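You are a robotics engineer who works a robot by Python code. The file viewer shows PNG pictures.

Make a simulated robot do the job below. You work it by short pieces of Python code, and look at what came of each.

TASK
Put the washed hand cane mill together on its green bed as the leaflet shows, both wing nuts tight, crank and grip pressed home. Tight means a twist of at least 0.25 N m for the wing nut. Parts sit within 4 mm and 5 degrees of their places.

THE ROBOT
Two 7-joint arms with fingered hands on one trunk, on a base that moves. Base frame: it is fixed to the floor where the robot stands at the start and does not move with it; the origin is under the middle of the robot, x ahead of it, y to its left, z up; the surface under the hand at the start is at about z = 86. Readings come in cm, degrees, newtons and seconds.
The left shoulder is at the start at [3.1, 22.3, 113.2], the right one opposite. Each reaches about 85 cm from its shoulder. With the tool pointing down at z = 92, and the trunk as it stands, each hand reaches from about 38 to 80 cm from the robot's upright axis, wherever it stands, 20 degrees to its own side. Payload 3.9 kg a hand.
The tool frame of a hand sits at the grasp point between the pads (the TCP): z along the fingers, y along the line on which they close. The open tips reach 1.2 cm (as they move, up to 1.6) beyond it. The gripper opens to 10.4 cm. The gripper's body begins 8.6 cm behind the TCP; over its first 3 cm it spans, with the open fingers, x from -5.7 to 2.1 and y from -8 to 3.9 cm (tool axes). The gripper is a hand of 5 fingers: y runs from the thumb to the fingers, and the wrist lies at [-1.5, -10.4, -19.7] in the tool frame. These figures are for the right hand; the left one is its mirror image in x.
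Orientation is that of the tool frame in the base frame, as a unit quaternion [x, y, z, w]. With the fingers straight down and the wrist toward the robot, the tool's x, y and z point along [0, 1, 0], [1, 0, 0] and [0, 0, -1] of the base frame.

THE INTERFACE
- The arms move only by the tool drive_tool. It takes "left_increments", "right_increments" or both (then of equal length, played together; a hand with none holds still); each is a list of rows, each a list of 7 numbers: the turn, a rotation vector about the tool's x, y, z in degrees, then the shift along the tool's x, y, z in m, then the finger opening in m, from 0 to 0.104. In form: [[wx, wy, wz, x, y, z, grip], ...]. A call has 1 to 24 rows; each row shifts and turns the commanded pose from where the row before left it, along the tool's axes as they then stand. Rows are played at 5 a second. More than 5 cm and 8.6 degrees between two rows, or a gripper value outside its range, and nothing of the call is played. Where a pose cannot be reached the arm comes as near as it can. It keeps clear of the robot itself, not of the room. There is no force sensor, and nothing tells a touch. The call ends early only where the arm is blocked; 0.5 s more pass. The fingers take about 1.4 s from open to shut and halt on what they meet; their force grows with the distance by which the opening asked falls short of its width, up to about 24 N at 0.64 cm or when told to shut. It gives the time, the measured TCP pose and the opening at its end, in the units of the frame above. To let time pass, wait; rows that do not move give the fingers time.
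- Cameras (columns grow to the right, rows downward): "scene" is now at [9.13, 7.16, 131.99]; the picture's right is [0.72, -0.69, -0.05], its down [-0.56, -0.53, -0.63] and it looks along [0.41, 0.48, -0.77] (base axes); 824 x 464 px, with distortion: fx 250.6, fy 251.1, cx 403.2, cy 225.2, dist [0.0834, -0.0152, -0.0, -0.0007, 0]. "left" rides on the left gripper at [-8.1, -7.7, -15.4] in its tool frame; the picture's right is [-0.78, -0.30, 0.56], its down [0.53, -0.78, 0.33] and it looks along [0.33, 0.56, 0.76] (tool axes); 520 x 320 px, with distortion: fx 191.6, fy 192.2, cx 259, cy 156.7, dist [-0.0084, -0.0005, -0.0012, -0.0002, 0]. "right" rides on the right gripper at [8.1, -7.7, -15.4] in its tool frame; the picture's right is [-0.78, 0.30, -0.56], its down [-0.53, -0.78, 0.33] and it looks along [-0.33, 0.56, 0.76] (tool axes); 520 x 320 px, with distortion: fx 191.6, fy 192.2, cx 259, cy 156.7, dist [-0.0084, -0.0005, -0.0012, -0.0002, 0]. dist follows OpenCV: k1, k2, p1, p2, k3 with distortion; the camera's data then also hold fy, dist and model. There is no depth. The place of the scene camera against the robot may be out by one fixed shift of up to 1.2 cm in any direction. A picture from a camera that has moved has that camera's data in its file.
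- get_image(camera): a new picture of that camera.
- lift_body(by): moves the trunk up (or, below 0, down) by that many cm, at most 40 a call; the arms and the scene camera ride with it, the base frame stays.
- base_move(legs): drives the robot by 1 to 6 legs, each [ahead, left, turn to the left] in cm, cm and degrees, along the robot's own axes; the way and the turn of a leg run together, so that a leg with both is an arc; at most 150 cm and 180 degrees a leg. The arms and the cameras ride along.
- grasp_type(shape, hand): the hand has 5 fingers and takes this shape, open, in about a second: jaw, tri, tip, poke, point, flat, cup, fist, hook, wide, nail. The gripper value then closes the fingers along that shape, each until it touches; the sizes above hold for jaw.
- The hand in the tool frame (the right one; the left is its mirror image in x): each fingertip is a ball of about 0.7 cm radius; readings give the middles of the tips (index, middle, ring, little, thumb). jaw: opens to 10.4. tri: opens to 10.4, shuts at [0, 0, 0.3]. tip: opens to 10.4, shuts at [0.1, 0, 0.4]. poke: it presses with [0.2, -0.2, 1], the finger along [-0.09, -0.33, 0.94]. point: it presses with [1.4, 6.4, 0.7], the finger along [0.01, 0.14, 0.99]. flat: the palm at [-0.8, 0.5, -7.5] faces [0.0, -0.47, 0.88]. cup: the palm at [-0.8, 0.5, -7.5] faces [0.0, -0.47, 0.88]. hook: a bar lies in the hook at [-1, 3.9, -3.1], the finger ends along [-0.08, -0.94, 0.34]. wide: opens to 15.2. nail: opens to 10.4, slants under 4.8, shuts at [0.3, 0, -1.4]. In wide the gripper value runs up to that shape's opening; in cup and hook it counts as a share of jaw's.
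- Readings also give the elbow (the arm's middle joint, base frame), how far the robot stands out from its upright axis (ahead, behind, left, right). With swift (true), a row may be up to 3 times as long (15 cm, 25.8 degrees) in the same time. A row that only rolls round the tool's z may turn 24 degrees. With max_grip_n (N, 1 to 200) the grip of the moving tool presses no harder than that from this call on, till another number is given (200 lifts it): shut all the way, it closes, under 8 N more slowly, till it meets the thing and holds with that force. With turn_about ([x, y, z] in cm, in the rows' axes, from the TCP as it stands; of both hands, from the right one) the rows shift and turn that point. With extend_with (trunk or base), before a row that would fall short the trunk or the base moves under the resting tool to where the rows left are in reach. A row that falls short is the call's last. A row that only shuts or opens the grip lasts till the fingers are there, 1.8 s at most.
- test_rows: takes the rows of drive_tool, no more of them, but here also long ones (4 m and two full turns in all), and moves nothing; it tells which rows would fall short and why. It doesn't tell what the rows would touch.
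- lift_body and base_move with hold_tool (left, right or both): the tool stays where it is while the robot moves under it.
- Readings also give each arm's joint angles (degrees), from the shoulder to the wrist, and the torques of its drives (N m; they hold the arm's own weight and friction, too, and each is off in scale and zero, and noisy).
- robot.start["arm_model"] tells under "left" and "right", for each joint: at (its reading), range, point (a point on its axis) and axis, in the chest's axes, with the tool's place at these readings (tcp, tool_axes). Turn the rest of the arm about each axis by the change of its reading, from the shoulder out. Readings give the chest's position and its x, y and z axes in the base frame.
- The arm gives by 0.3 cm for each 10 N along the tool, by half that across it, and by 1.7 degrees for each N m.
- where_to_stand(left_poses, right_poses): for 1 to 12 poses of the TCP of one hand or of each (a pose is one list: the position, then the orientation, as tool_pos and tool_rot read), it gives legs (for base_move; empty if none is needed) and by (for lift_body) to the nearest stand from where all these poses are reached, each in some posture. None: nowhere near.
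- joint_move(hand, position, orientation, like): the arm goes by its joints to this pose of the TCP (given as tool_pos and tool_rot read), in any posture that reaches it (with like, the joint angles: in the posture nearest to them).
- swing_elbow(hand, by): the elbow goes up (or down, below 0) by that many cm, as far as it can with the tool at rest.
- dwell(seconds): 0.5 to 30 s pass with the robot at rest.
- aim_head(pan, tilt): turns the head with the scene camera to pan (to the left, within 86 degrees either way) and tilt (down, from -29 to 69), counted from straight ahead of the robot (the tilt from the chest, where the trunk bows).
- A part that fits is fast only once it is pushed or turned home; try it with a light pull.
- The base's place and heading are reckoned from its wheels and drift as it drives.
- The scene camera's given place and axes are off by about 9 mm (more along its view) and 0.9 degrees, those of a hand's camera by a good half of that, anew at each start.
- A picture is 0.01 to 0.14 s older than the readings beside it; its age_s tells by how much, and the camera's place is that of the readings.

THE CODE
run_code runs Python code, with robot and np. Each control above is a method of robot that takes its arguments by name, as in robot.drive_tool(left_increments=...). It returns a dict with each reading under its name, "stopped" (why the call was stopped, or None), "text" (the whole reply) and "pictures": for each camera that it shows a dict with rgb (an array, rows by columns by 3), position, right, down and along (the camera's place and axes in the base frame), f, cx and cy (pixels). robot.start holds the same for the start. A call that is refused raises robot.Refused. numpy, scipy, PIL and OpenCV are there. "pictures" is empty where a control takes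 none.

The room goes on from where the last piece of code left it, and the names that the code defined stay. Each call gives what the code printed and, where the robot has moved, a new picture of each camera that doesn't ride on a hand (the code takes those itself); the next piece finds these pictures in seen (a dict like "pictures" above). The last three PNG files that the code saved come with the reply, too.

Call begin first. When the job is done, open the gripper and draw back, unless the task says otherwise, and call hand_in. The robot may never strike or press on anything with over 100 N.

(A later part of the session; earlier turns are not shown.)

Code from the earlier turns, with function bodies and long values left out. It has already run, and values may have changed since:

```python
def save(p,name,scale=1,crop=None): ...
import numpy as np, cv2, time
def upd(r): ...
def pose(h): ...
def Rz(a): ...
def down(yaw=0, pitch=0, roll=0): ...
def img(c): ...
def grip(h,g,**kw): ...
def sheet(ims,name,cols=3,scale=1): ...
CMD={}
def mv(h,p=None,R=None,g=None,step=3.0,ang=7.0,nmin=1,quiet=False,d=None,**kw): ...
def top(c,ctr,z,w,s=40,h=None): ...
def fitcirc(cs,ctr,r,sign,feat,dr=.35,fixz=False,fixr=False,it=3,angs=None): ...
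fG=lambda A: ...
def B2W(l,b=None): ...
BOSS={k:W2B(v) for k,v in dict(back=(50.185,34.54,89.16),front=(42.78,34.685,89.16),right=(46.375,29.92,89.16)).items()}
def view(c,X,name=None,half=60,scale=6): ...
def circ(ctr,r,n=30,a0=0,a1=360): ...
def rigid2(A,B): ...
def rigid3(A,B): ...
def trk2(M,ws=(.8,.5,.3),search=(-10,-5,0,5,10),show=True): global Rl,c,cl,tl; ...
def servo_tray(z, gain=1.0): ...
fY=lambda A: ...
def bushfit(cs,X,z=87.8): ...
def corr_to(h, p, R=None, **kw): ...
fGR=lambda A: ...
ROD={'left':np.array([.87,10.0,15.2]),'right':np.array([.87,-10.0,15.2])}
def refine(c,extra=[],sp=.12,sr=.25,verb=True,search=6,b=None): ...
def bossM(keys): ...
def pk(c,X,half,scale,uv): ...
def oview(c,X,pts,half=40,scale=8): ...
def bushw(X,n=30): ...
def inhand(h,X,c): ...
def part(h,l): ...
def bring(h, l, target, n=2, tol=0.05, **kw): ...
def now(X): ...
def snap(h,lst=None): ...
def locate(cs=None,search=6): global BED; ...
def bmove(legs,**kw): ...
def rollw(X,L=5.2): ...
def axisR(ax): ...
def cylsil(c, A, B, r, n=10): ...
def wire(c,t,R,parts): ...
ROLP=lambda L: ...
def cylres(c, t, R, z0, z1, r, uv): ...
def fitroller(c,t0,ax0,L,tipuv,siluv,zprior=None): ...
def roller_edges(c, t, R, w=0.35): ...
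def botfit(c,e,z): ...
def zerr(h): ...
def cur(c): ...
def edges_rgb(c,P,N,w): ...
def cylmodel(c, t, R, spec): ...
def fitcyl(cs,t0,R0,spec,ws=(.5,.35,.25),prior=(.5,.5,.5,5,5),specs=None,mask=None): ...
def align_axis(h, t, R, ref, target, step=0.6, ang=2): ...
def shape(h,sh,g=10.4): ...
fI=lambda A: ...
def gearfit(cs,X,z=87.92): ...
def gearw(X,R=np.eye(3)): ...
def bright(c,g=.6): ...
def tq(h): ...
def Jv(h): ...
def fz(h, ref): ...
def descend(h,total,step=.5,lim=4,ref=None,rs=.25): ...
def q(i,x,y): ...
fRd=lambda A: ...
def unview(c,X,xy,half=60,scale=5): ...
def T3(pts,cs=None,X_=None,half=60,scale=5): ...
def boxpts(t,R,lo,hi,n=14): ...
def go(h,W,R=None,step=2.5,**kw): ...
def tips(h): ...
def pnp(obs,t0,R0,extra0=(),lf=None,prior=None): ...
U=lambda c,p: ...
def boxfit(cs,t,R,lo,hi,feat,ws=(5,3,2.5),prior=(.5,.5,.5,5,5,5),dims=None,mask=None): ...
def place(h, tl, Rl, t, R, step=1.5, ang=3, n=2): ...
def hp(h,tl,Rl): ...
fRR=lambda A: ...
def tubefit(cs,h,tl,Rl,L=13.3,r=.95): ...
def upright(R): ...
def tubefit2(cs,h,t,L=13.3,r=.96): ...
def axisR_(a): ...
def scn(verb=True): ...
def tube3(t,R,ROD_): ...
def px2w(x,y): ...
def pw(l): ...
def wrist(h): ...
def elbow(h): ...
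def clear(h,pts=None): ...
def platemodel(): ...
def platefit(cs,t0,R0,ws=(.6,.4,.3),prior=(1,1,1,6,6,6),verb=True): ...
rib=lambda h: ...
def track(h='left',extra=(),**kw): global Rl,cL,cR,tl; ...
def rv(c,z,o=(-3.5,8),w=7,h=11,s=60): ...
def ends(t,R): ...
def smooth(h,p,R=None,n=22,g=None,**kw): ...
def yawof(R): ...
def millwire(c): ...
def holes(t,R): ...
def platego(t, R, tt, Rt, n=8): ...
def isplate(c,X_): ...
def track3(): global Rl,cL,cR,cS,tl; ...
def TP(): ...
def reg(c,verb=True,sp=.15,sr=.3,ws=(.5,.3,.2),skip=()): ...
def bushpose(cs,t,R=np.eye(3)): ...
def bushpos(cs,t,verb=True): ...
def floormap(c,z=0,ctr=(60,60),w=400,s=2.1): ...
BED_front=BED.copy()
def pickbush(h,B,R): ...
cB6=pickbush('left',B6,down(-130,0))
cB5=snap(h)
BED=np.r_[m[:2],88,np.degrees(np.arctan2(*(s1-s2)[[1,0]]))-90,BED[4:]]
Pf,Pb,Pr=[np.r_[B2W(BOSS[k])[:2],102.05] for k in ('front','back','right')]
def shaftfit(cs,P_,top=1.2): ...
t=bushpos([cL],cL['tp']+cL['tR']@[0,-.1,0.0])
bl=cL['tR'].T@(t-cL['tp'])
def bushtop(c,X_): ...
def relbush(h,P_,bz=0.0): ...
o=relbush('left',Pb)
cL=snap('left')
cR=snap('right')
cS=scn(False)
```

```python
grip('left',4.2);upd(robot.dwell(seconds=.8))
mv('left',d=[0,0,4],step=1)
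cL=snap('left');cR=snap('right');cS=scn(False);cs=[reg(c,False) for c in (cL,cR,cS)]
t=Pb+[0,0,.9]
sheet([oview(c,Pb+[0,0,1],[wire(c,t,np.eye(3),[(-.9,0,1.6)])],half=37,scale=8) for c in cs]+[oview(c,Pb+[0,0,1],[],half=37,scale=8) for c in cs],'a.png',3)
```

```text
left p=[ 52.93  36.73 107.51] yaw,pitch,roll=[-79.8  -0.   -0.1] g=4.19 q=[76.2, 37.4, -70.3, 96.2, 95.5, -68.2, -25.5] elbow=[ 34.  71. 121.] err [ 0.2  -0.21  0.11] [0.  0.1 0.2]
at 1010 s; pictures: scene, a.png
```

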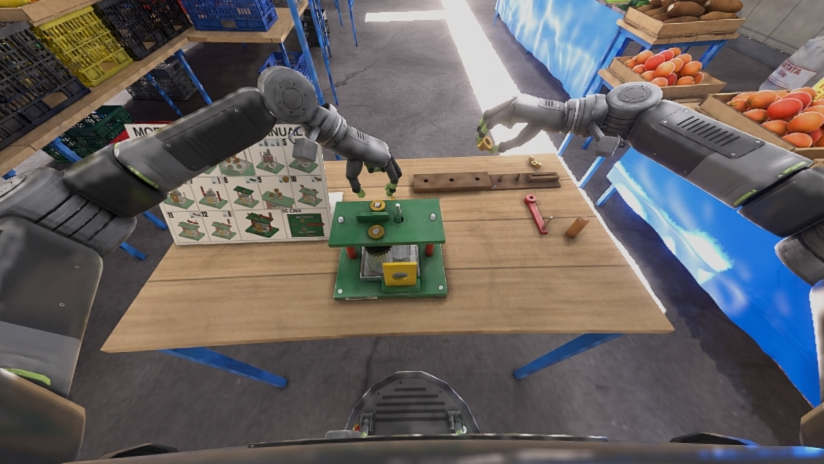

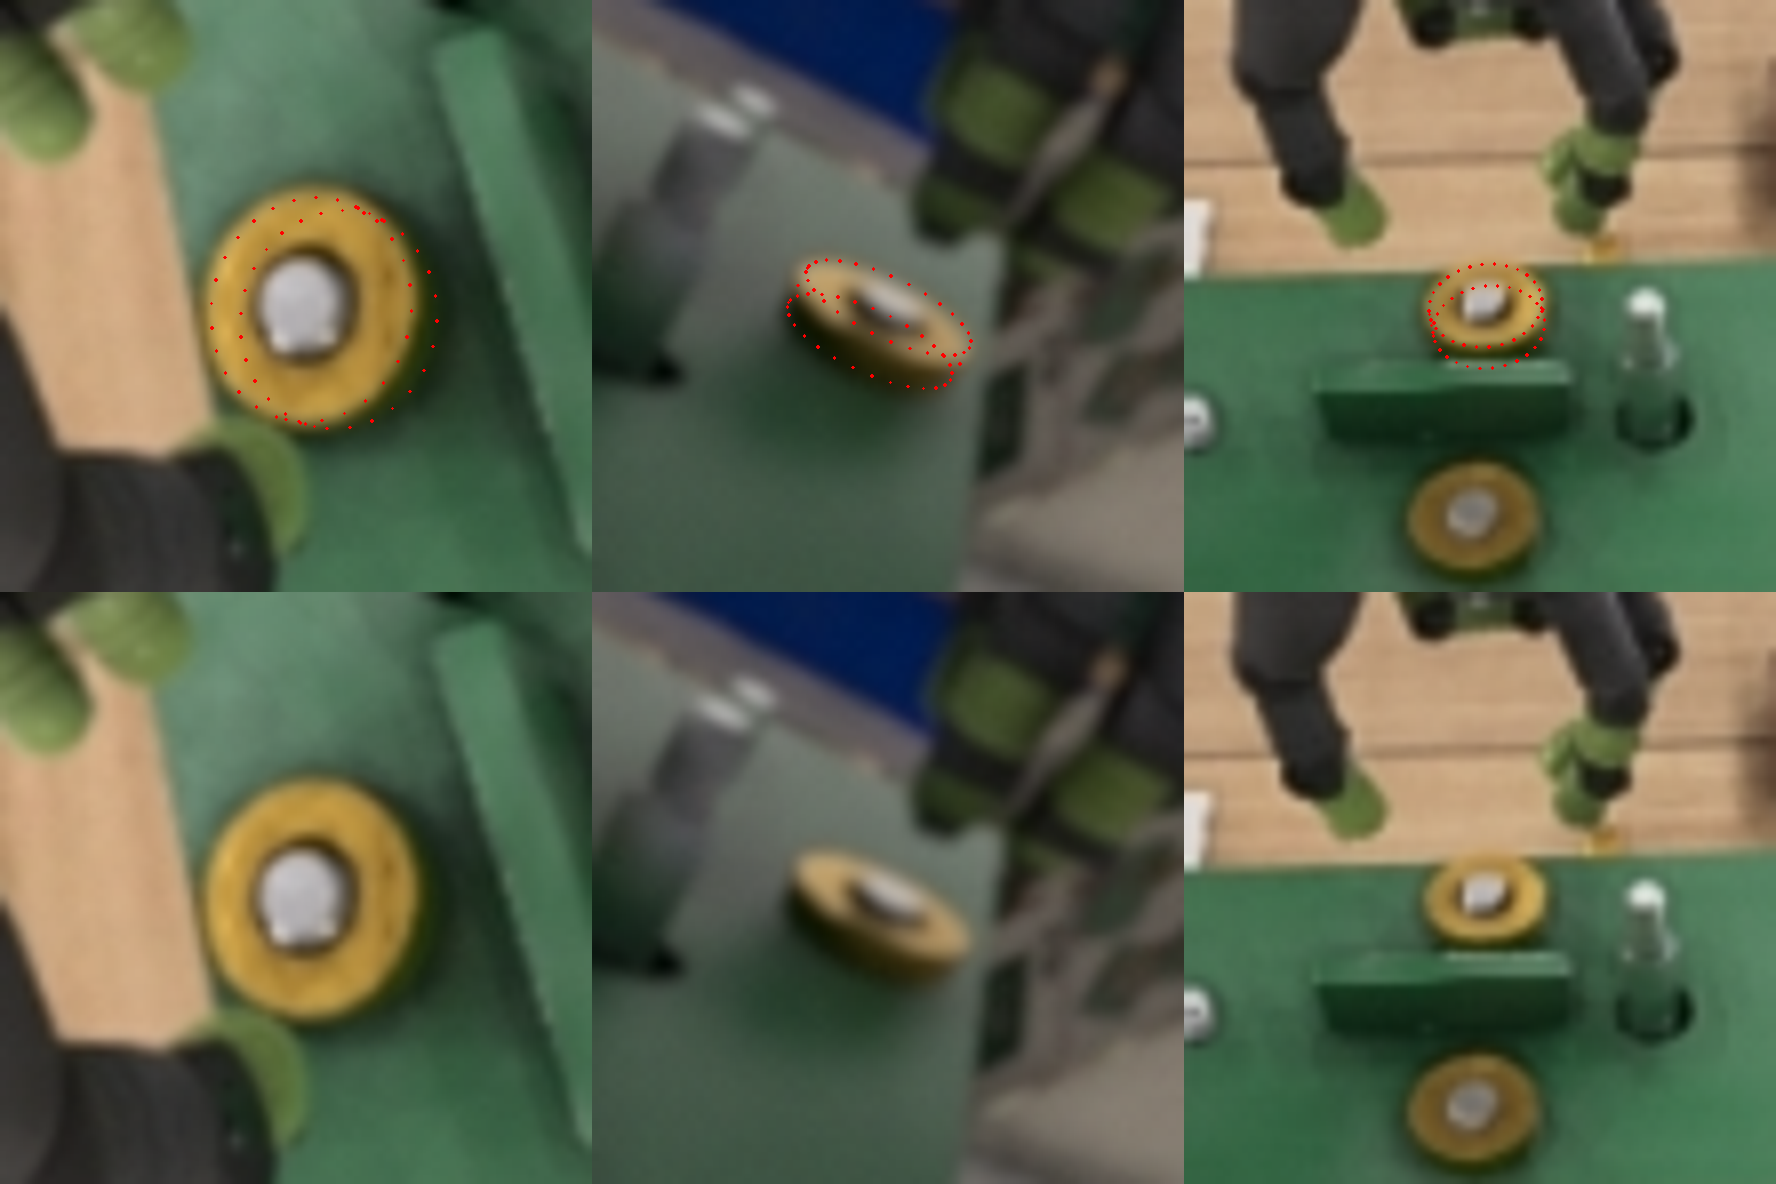

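```python
mv('left',d=[0,2,5],step=2,quiet=True)
go('left',[([52,50,116],down(-75,25)),([54,56,114],down(-70,38))],step=3.5)
cL=snap('left');cS=scn(False)
tp_,Rs,qq=fitcyl([reg(cL),reg(cS),reg(cR)],Pr+[0,0,5.15],np.eye(3),[('sil',-1.7,-.3,.42),('far',0,.38),('sil',-4.2,-2.4,.6)],prior=(.2,.2,.2,.3,.3));print('peg-hole',(tp_-Pr).round(2),qq)
go('right',[([55,20,116],down(30,15)),([*Pr[:2],113],down(0,0)),([*Pr[:2],110],down(0,0))],step=3)
tips('right')
o=relbush('right',Pr,-.1);cL=snap('left');cLr=reg(cL)
sheet([oview(c,Pr+[0,0,6],[wire(c,t,np.eye(3),[(-.85,0,1.6),(-1.9,-.85,1.0)]),circ(Pr,1.05)[0],circ(tp_,.42)[0]],half=37,scale=8) for c,t in o+[(cLr,o[0][1])]]+[view(cB5,cB5['tp'],half=37,scale=8),view(o[0][0],o[0][0]['tp'],half=37,scale=8)],'a.png',3)
```

```text
3 every row is in reach
left p=[ 54.13  56.08 114.  ] yaw,pitch,roll=[-70.   38.1  -0.1] g=4.2 q=[50.2, 67.2, -43.4, 90.4, 141.9, -58.6, -69.6] elbow=[ 19.  82. 119.]
 reg left 76 [30 22 16  8] [ 0.11  0.3  -0.07 -0.08  0.04 -0.3 ] 0.24
 reg scene 88 [30 26 16 16] [-1.44  0.1  -0.47  0.02 -1.18 -0.17] 0.1
 reg right 40 [13 12  0 15] [-0.03 -0.21  0.02 -1.06  0.24  0.01] 0.18
peg-hole [-0.07 -0.03  4.87] ([25, 24, 25], np.float64(0.52))
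5 every row is in reach
right p=[ 49.14  31.87 109.9 ] yaw,pitch,roll=[ 0.1 -0.  -0.2] g=2.34 q=[107.9, 15.8, -103.3, 112.6, 65.6, -81.0, 101.1] elbow=[ 38.   1. 137.]
[[0.92, 1.74, 0.41], [-0.83, 1.79, 0.4], [-2.52, -0.38, -6.48], [-3.66, -0.47, -7.0], [0.09, -2.25, 0.3]]
right hole-nominal [0.04 0.  ] bush-nominal [ 0.06 -0.1 ] rim [ 0.06 -0.09] bore [ 0.11 -0.03]
scene hole-nominal [-0.05 -0.01] bush-nominal [-0.19 -0.08] rim [-0.78  0.04] bore [-0.62  0.04]
 reg left 68 [30 15 16  7] [ 0.02  0.19 -0.21 -0.05  0.03 -0.26] 0.22
at 1020 s; pictures: scene, a.png
```

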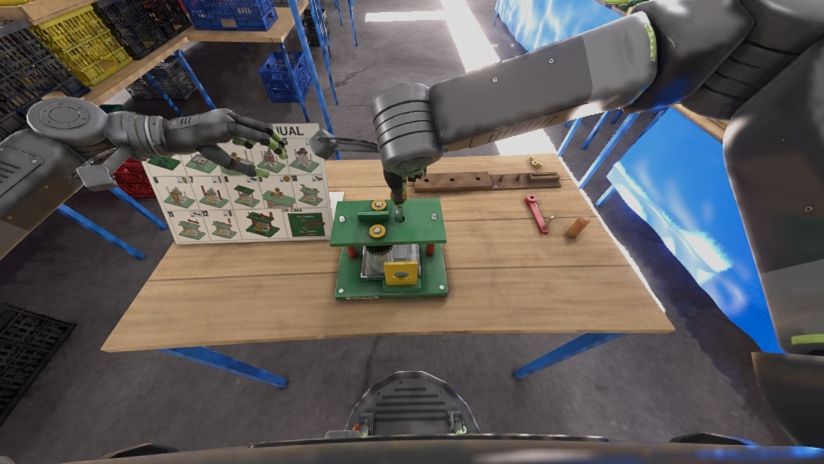

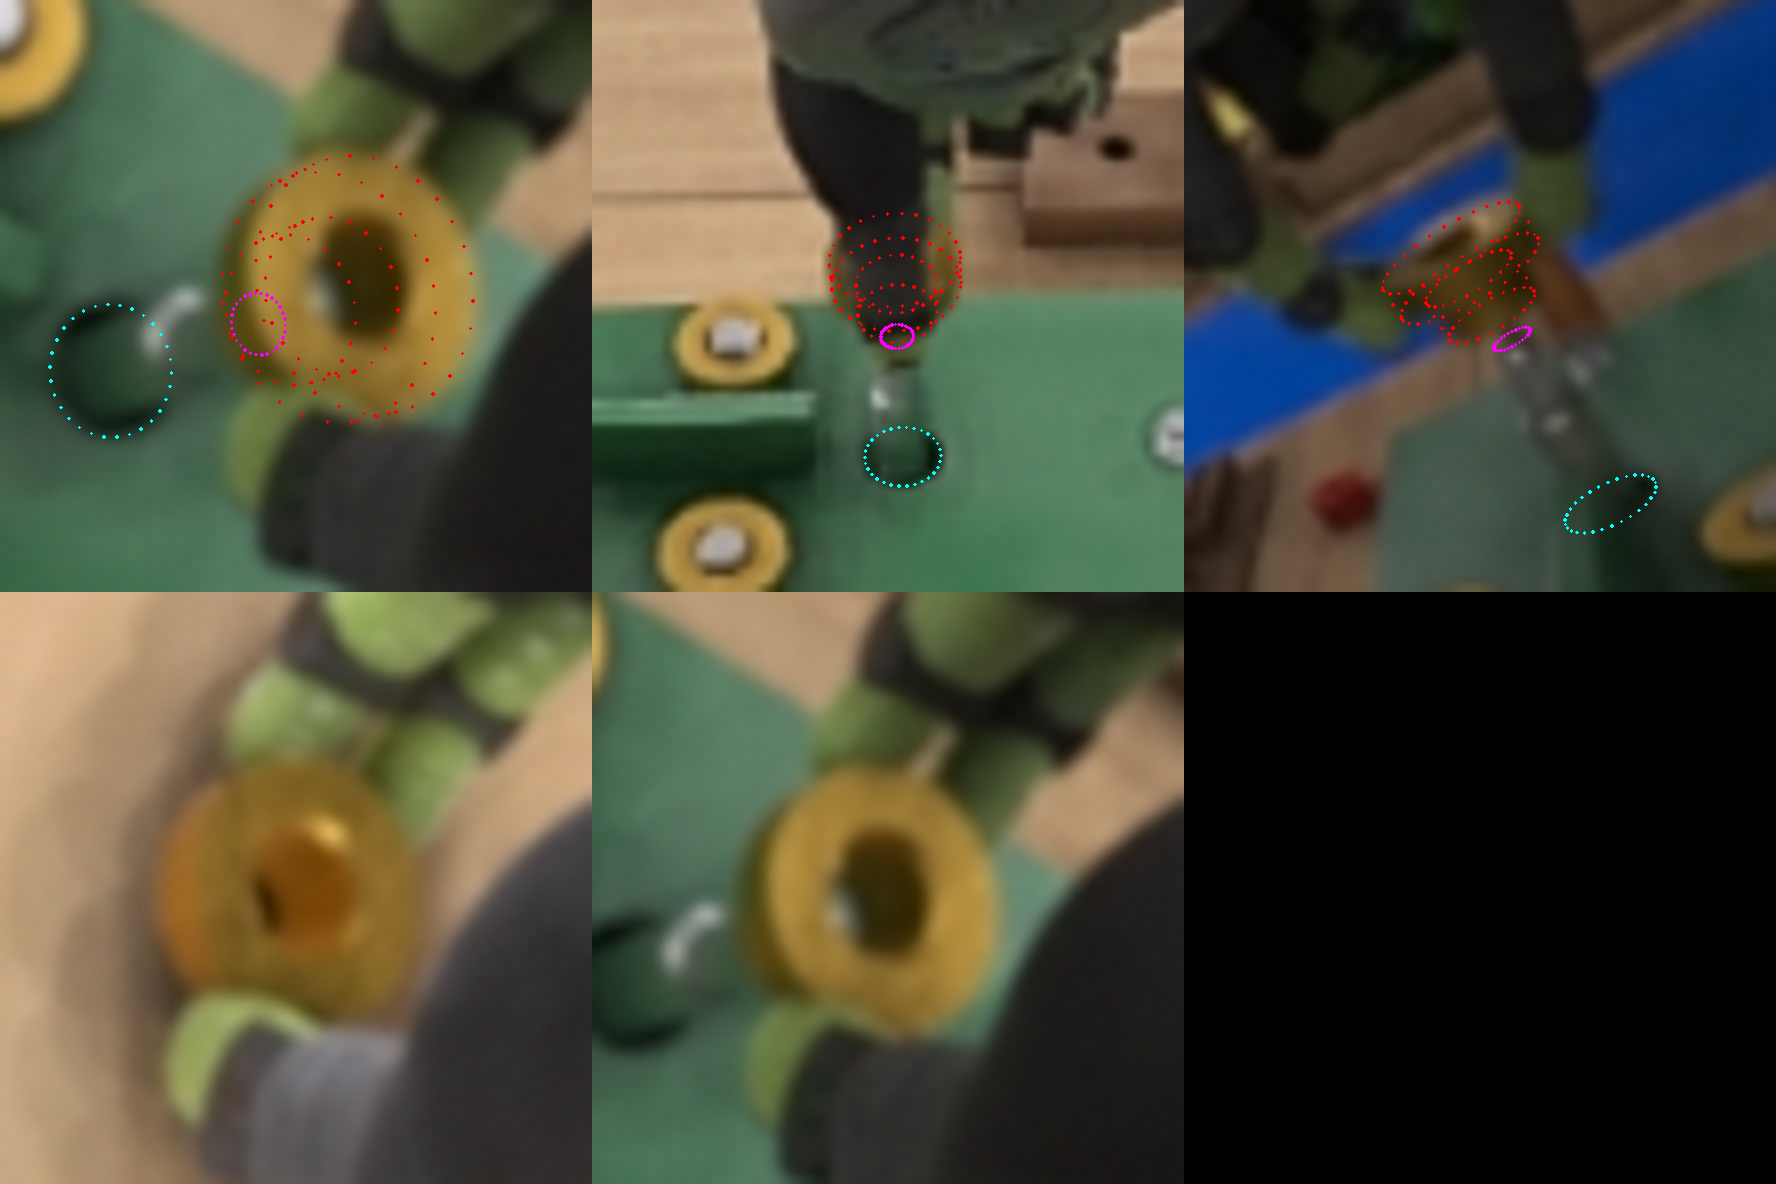

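```python
mv('right',d=[-.07,.07,-.4],quiet=True)
ref=tq('right')
F=descend('right',4.5,step=.5,lim=3.5,ref=ref)
if F<3.5:F=descend('right',1.3,step=.26,lim=3.5,ref=ref)
cL=snap('left');cR=snap('right');cS=scn(False);tips('right')
sheet([oview(c,Pr+[0,0,2],[],half=37,scale=8) for c in (cR,cL,cS)],'a.png',3)
```

```text
z=108.87 lag=-0.10 F=-0.4 g=2.34
  z=108.41 lag=-0.06 F=0.8 g=2.34
  z=107.89 lag=-0.08 F=0.1 g=2.34
  z=107.36 lag=-0.11 F=0.1 g=2.34
  z=107.05 lag=0.08 F=1.4 g=2.34
  z=106.38 lag=-0.09 F=1.0 g=2.35
  z=106.03 lag=0.06 F=0.7 g=2.47
  z=105.34 lag=-0.13 F=1.2 g=2.47
  z=104.86 lag=-0.11 F=1.4 g=2.47
  z=104.59 lag=-0.01 F=1.6 g=2.47
  z=104.50 lag=0.16 F=0.9 g=2.48
  z=104.24 lag=0.16 F=2.7 g=2.48
  z=104.12 lag=0.30 F=5.9 g=2.49
[[0.92, 1.74, 0.41], [-0.74, 1.8, 0.32], [-2.52, -0.38, -6.48], [-3.66, -0.47, -7.0], [-0.06, -2.13, 0.32]]
at 1030 s; pictures: scene, a.png
```

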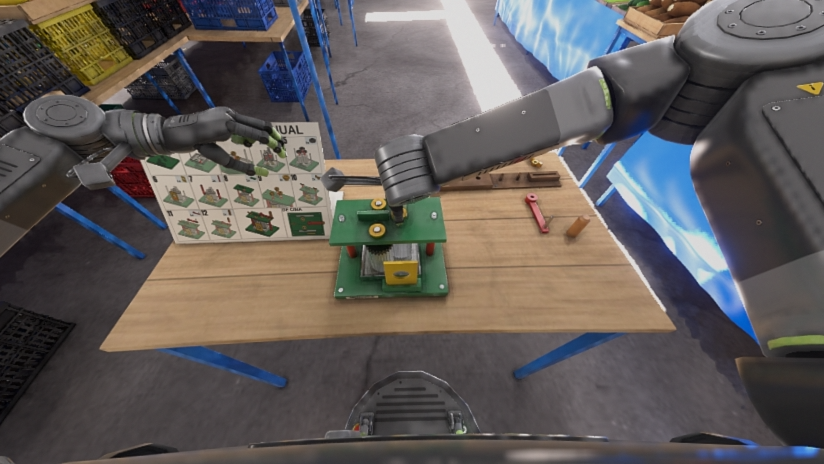

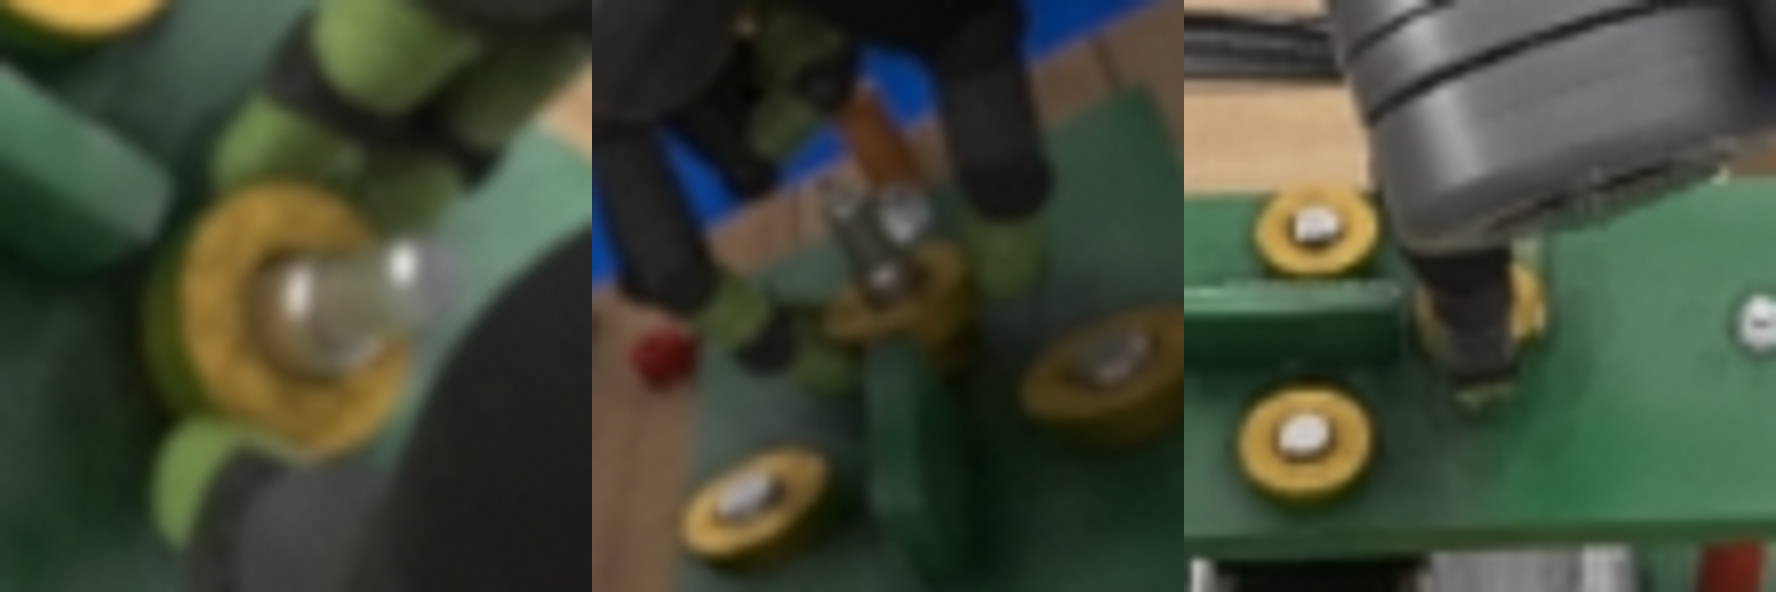

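```python
mv('right',d=[0,0,.15],quiet=True)
cR=snap('right');cRr=reg(cR);z=104.0
t=bushpos([cRr],np.r_[Pr[:2],z]);print((t-Pr).round(2),[ (k[:2]-Pr[:2]).round(2) for k in bushtop(cRr,t)],'tcp-hole',(cR['tp']-Pr).round(2),'cmd',(CMD['right'][0]-Pr).round(2))
for P_ in (Pf,Pb):
    t=bushpos([cRr],P_+[0,0,.9]);print('other',(t-P_).round(2))
save(top(cRr,Pr[:2]+[0,3],103.0,14,s=60),'a.png')
```

```text
reg right 71 [30 18 16  7] [ 0.03  0.04 -0.18  0.04 -0.01  0.03] 0.27
bush [ 49.24  31.53 104.  ] ([48], np.float64(0.54))
[ 0.1  -0.36  1.95] [array([-0.1 ,  0.02]), array([-0.04, -0.01])] tcp-hole [-0.09  0.02  2.1 ] cmd [-0.07  0.07  2.16]
bush [ 45.54  36.45 102.66] ([50], np.float64(0.29))
other [ 0.13 -0.08  0.61]
bush [ 54.09  36.27 101.45] ([50], np.float64(0.38))
other [ 1.29 -0.35 -0.6 ]
at 1031 s; pictures: scene, a.png
```

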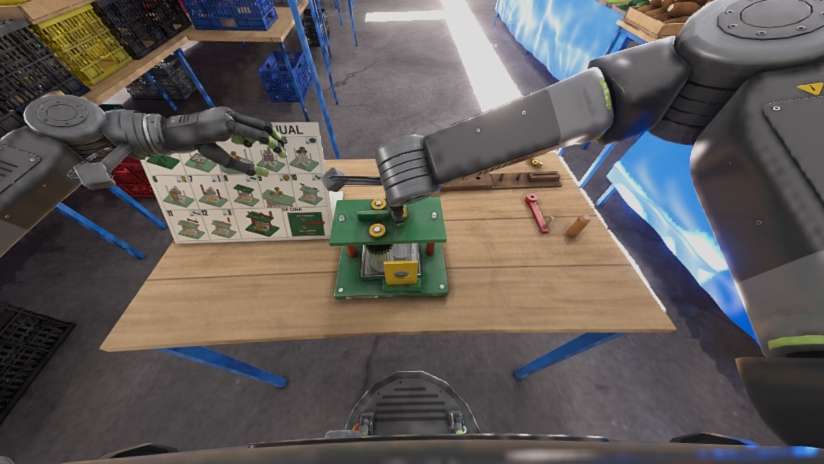

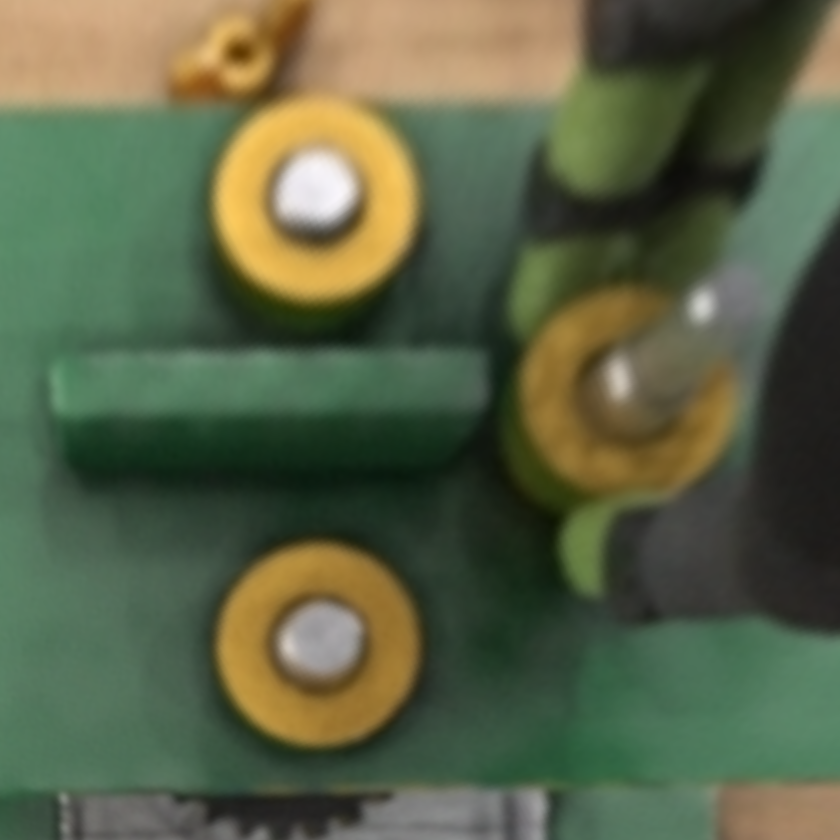

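```python
p0=CMD['right'][0].copy()
for d in ([.13,-.08],[.25,0],[.1,-.22],[0,-.1],[.15,.12]):
    mv('right',p0+[*d,-.3],quiet=True,step=.15);p=pose('right')[0];F=fz('right',ref);print(d,(p-Pr).round(2),'F',round(F,1))
    if F<2.5:break
F=descend('right',.5,step=.25,lim=4,ref=ref)
cL=snap('left');cR=snap('right');cS=scn(False);tips('right')
sheet([oview(c,Pr+[0,0,2],[],half=37,scale=8) for c in (cR,cL,cS)],'a.png',3)
```

```text
[0.13, -0.08] [-0.1   0.15  2.02] F 6.7
[0.25, 0] [-0.04  0.16  2.08] F 6.0
[0.1, -0.22] [-0.21 -0.05  2.13] F 6.4
[0, -0.1] [-0.23 -0.05  2.13] F 6.6
[0.15, 0.12] [-0.22  0.19  2.07] F 6.4
  z=104.07 lag=0.20 F=8.0 g=2.57
[[0.92, 1.74, 0.41], [-0.74, 1.8, 0.32], [-2.52, -0.38, -6.48], [-3.66, -0.47, -7.0], [-0.01, -2.15, 0.3]]
at 1034 s; pictures: scene, a.png
```

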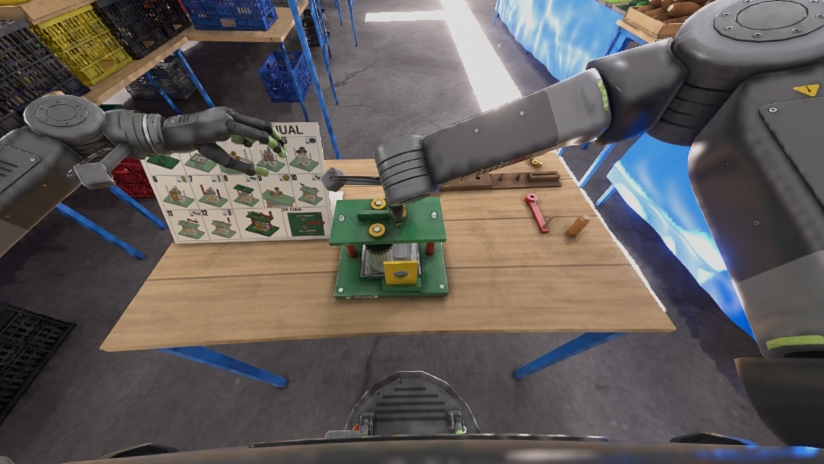

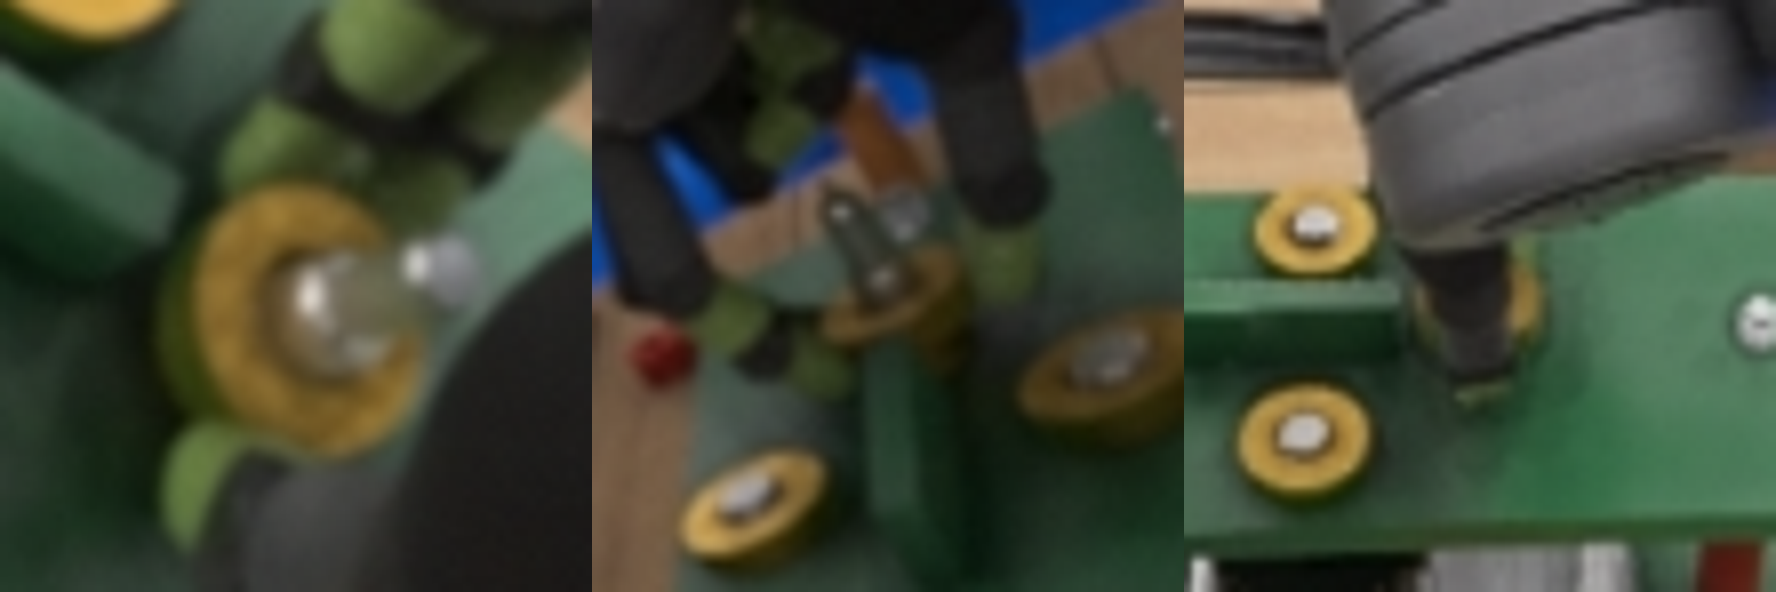

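```python
mv('right',d=[0,0,.6],quiet=True)
bring('right',np.zeros(3),Pr+[.08,-.07,2.35],n=3)
cR=snap('right');cRr=reg(cR);print([ (k[:2]-Pr[:2]).round(2) for k in bushtop(cRr,np.r_[Pr[:2],cR['tp'][2]-.1])])
F=descend('right',.8,step=.2,lim=4,ref=ref);print((pose('right')[0]-Pr).round(2))
cL=snap('left');cR=snap('right');cS=scn(False);tips('right')
sheet([oview(c,Pr+[0,0,2],[],half=37,scale=8) for c in (cR,cL,cS)],'a.png',3)
```

```text
at [ 49.27  31.75 104.48] off [ 0.05 -0.06  0.08]
 reg right 71 [30 18 16  7] [-0.13  0.14 -0.14  0.04  0.04 -0.07] 0.21
[array([ 0.08, -0.23]), array([ 0.1 , -0.26])]
  z=104.25 lag=-0.03 F=0.2 g=2.45
  z=104.04 lag=-0.04 F=2.0 g=2.41
  z=103.80 lag=-0.08 F=2.0 g=2.41
  z=103.57 lag=-0.11 F=1.0 g=2.43
[ 0.   -0.13  1.52]
[[0.92, 1.74, 0.41], [-0.86, 1.82, 0.41], [-2.52, -0.38, -6.48], [-3.66, -0.47, -7.0], [0.01, -2.1, 0.33]]
at 1038 s; pictures: scene, a.png
```

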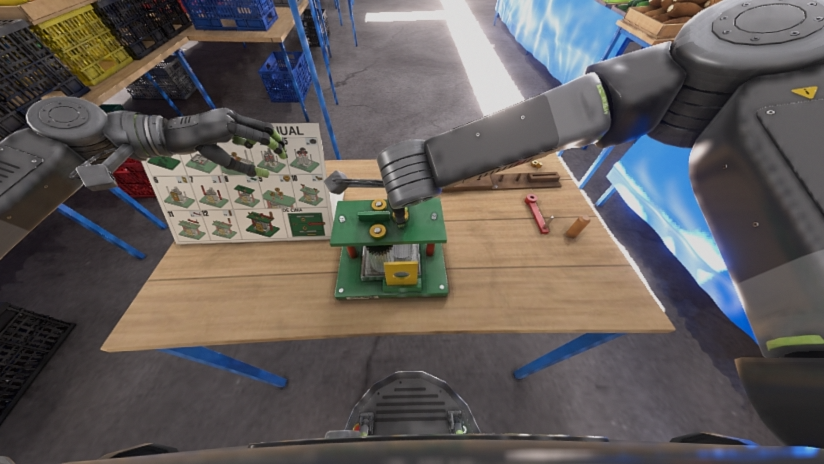

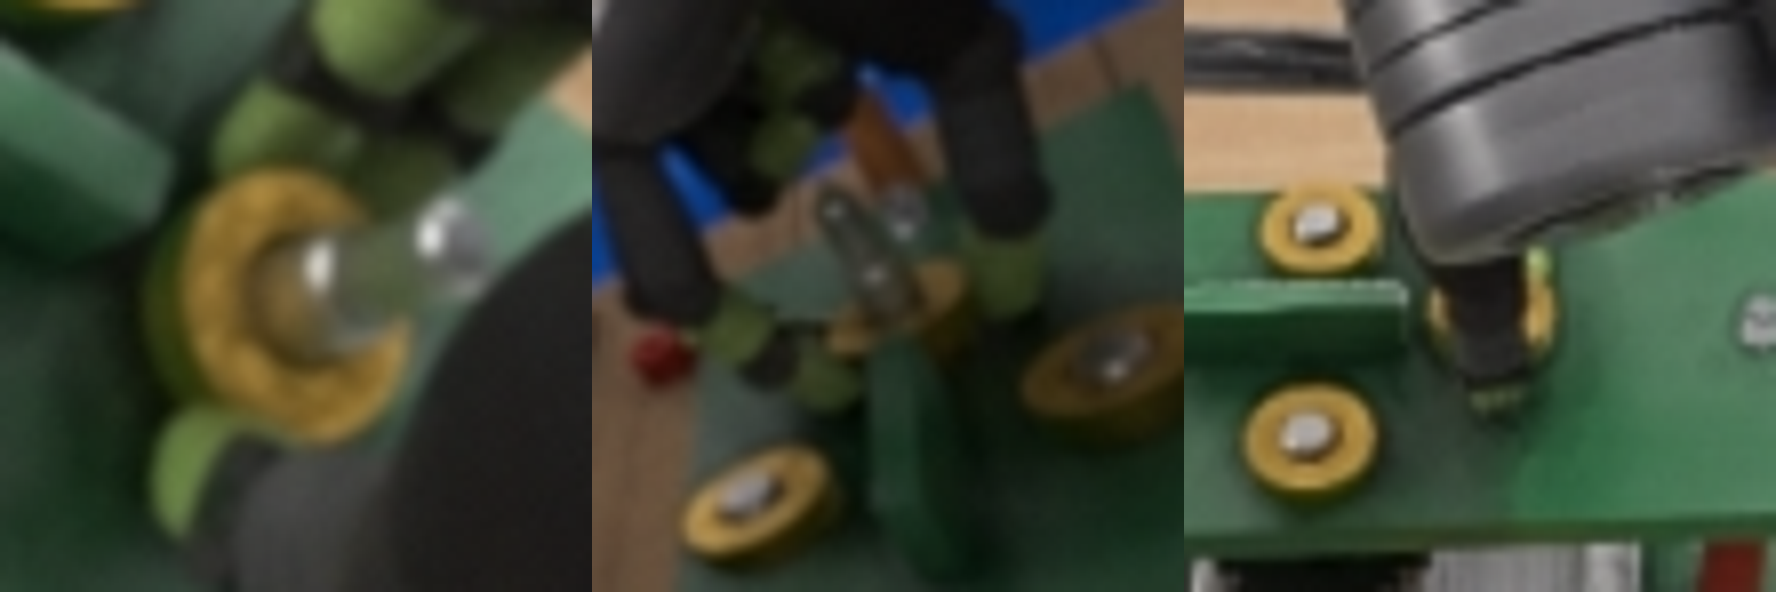

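```python
grip('right',4.2);upd(robot.dwell(seconds=.8))
mv('right',d=[0,0,7],step=1.2)
cL=snap('left');cR=snap('right');cS=scn(False);cs=[reg(c,False) for c in (cL,cR,cS)]
sheet([oview(c,Pr+[0,2,1],[np.concatenate([wire(c,P_+[0,0,.9],np.eye(3),[(-.9,0,1.6)]) for P_ in (Pr,Pf,Pb)])],half=50,scale=6) for c in cs],'a.png',3)
def fromfront(X_): return Rz(BED[3]-BED_front[3])@(np.array(X_,float)-BED_front[:3])+BED[:3]
WN1=fromfront([67,33.4,87]);print(WN1.round(2))
NV=[]
go('right',[([60,24,116],down(10,5)),([70,24,106],down(10,10))],step=3.5);snap('right',NV)
go('right',[([73,28,98],down(15,10))],step=3.5);snap('right',NV)
print(clear('right',[Pr+[0,0,5.1],Pb,B2W(ROD['right'])]))
sheet([view(c,WN1,half=37,scale=8) for c in NV+[snap('left',NV)]][:3],'b.png',3)
```

```text
right p=[ 49.33  31.89 110.72] yaw,pitch,roll=[ 0.  -0.1 -0.1] g=4.29 q=[109.1, 16.3, -102.8, 112.5, 67.0, -81.0, 100.2] elbow=[ 38.   1. 137.] err [-0.06  0.15 -0.01] [-0.1  0.1  0. ]
[69.75 35.87 87.02]
2 every row is in reach
right p=[ 69.76  23.96 105.75] yaw,pitch,roll=[10.   9.7  0.1] g=4.29 q=[97.3, 23.4, -107.2, 81.3, 55.5, -49.5, 66.9] elbow=[ 39.  -4. 130.]
1 every row is in reach
right p=[72.68 27.92 97.9 ] yaw,pitch,roll=[14.9  9.9 -0.2] g=4.29 q=[87.9, 13.8, -108.6, 64.9, 53.6, -39.1, 61.7] elbow=[ 40.   2. 125.]
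(array([ 40.,   2., 125.]), [np.float64(16.2), np.float64(20.4), np.float64(16.2)])
at 1046 s; pictures: scene, a.png, b.png
```

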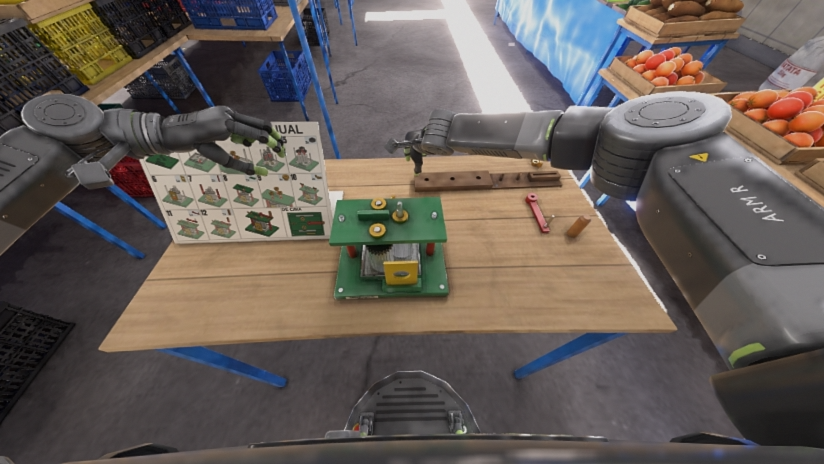

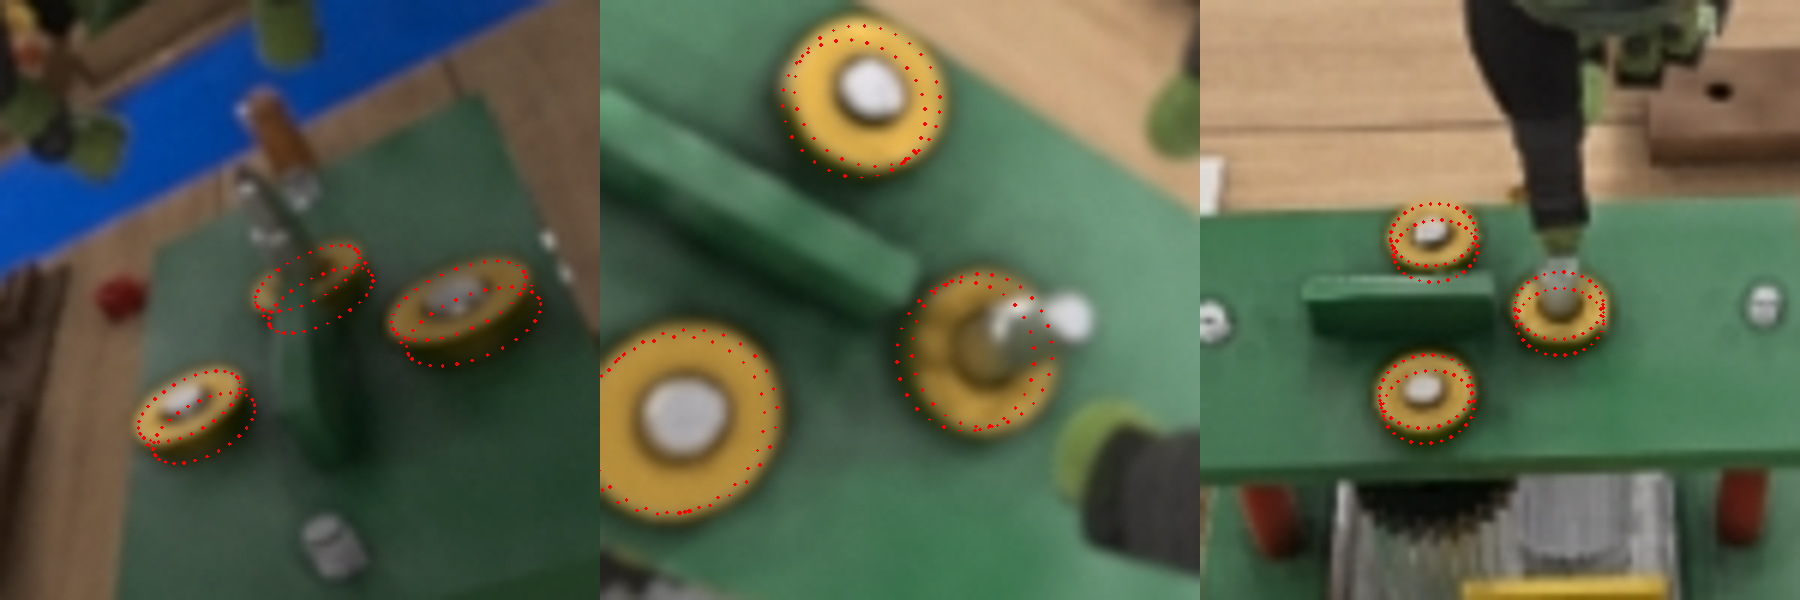

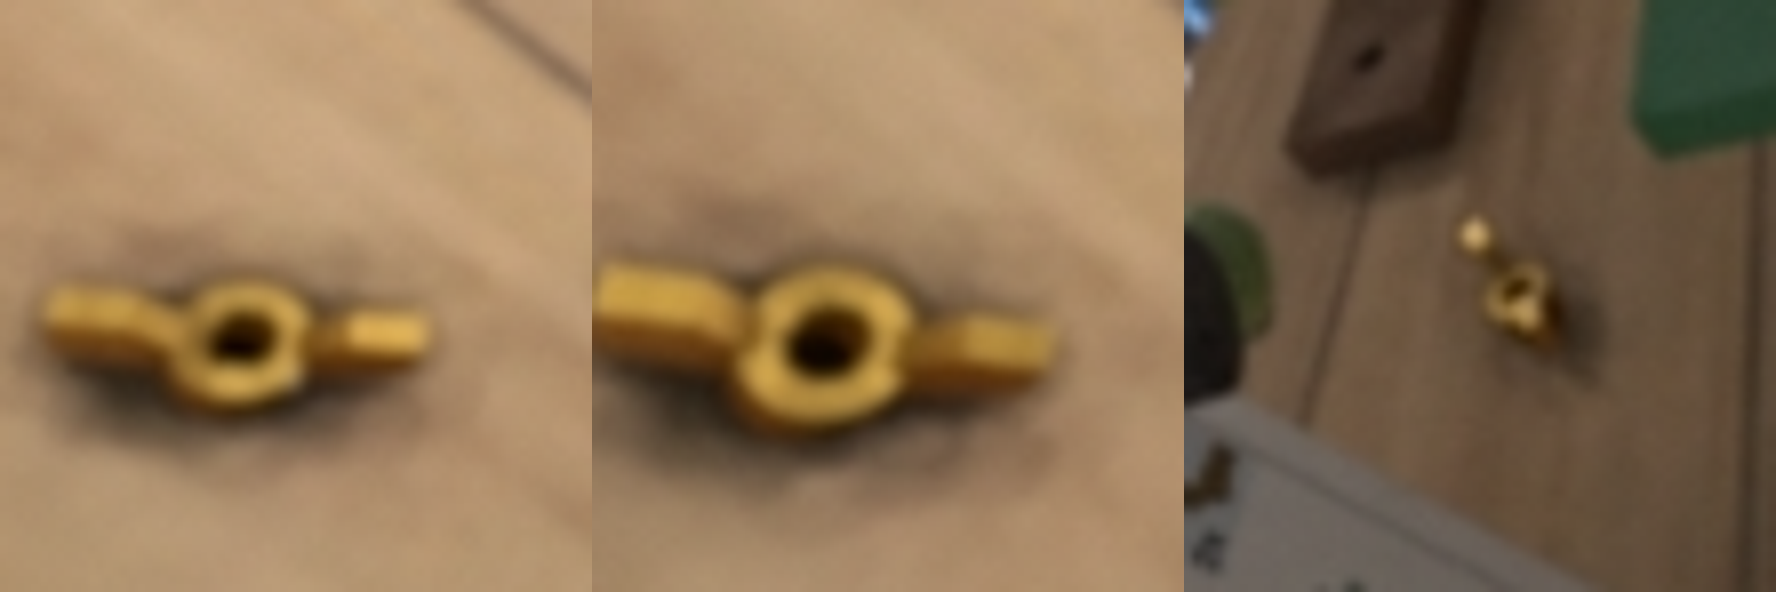

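```python
X=WN1
hub=T3([(240,338),(829,341),(1517,292)],NV,X,37,8);print('hub top',hub)
wa=T3([(47,302),None,(1526,316)],NV,X,37,8);print('wing A tip (near L cam)',wa)
wa=T3([(85,302),(650,292),(1524,313)],NV,X,37,8);print('wing A mid',wa)
wb=T3([(388,330),(1010,337),(1474,233)],NV,X,37,8);print('wing B mid',wb)
go('right',[([75,33,99],down(45,30))],step=3);snap('right',NV)
print(clear('right',[Pr+[0,0,5.1],Pb,B2W(ROD['right'])]))
sheet([view(NV[-1],hub[0],half=37,scale=10),top(NV[1],hub[0],hub[0][2],8,s=92)],'a.png',2)
```

```text
hub top (array([68.61, 36.01, 87.41]), [array([ 0.36, -0.13]), array([-0.78,  0.82]), array([-0.3 ,  0.06])])
wing A tip (near L cam) (array([66.99, 38.17, 88.69]), [array([ 0.19, -0.35]), array([ 0.19, -0.04])])
wing A mid (array([67.39, 37.81, 88.42]), [array([ 0.78, -0.05]), array([-1.23,  0.49]), array([-0.2 ,  0.04])])
wing B mid (array([69.82, 34.28, 88.54]), [array([ 0.15, -0.39]), array([-0.4 ,  0.92]), array([-0.18,  0.04])])
2 every row is in reach
right p=[74.83 33.08 98.92] yaw,pitch,roll=[44.9 29.7  0.2] g=4.29 q=[88.1, 11.4, -123.1, 54.2, 58.0, 7.4, 49.0] elbow=[ 40.   3. 124.]
(array([ 40.,   3., 124.]), [np.float64(19.2), np.float64(22.3), np.float64(16.0)])
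at 1048 s; pictures: scene, a.png
```

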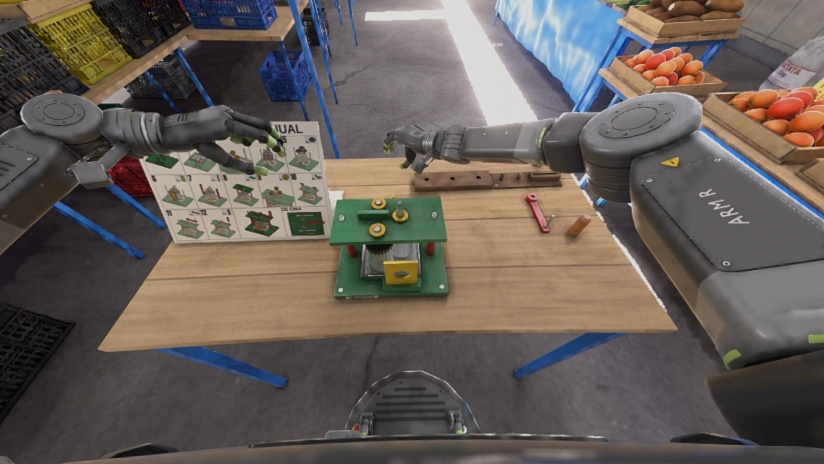

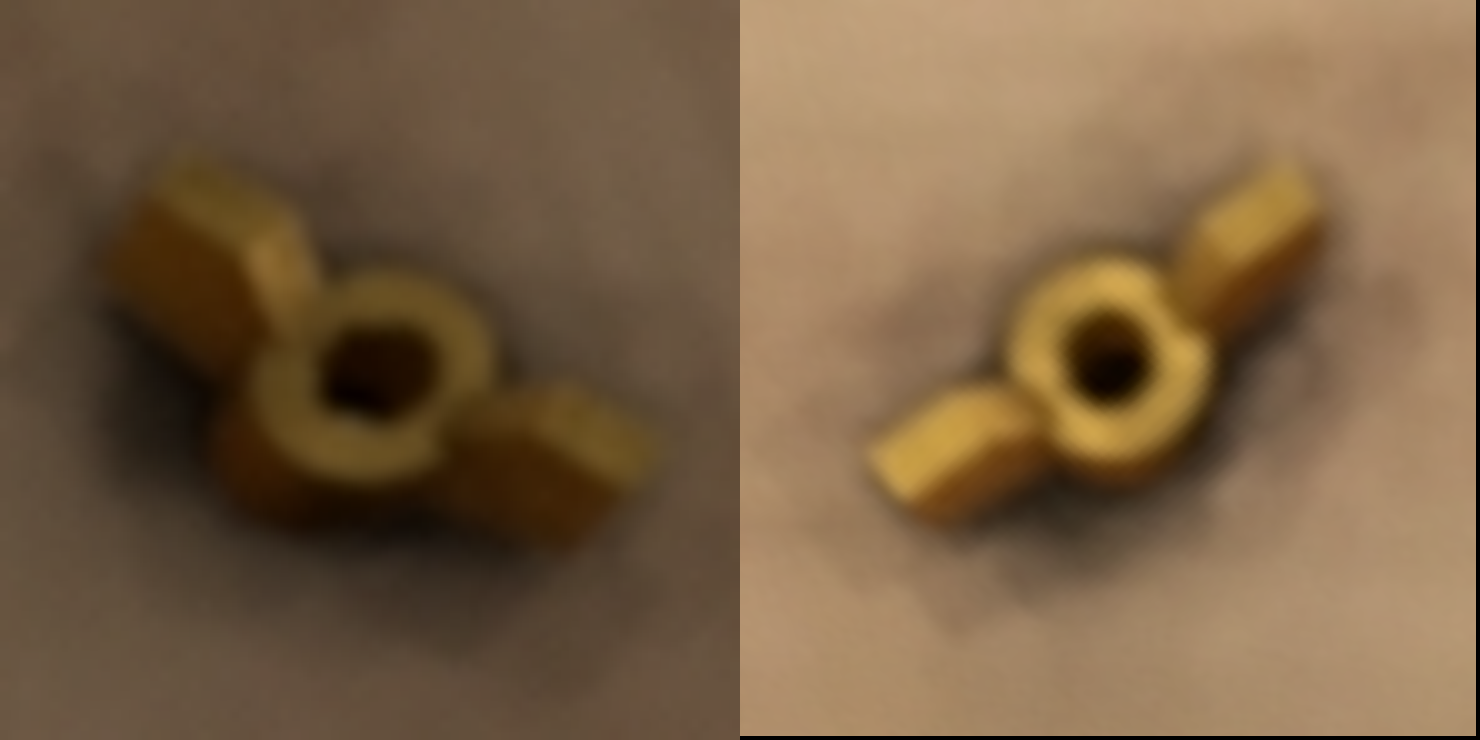

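```python
def edgeclear(h):
    t,R=TP();w=wrist(h);e=elbow(h);o=[]
    E_=[t+R@[6,y,0] for y in np.linspace(-12,12,13)]+[Pr+[0,0,5],Pb+[0,0,1.3],B2W(ROD['right']),B2W(ROD['left'])]
    cam=pose(h)[0]+pose(h)[1]@[8.1 if h=='right' else -8.1,-7.7,-15.4]
    return 'forearm',min(clear(h,E_)[1]),'camera',min(np.linalg.norm(cam-x) for x in E_).round(1)
def nutfit(cs,X_,z=None):
    a,m=fitcirc(cs,np.r_[X_[:2],X_[2] if z is None else z],.47,1,fRd,dr=.3,fixz=(len(cs)==1));return a
N1=nutfit(NV[:2]+NV[3:],hub[0]);print(N1.round(2))
shape('right','tip',3.6)
R=down(5,-9)
go('right',[([71,33,100],down(15,5)),([68.8,36,96],R)],step=2.5);print(edgeclear('right'))
c=snap('right');N1=nutfit([c],N1,87.4);print(N1.round(2))
mv('right',[*N1[:2],91],step=2,quiet=True);print(edgeclear('right'))
c=snap('right');N1=nutfit([c],N1,87.4);print(N1.round(2))
cS=img('scene');cL=snap('left')
sheet([c,cL],'a.png',2,1.7)
```

```text
[68.56 35.94 87.68  0.49]
3 every row is in reach
right p=[68.62 35.97 95.8 ] yaw,pitch,roll=[ 5.  -9.3  0.1] g=3.3 q=[84.1, -6.5, -103.1, 39.9, 74.5, -57.8, 50.1] elbow=[ 40.  13. 124.]
('forearm', np.float64(13.9), 'camera', np.float64(12.9))
[68.61 36.09 87.4   0.49]
('forearm', np.float64(9.7), 'camera', np.float64(9.2))
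[68.59 36.23 87.4   0.49]
at 1055 s; pictures: scene, a.png
```

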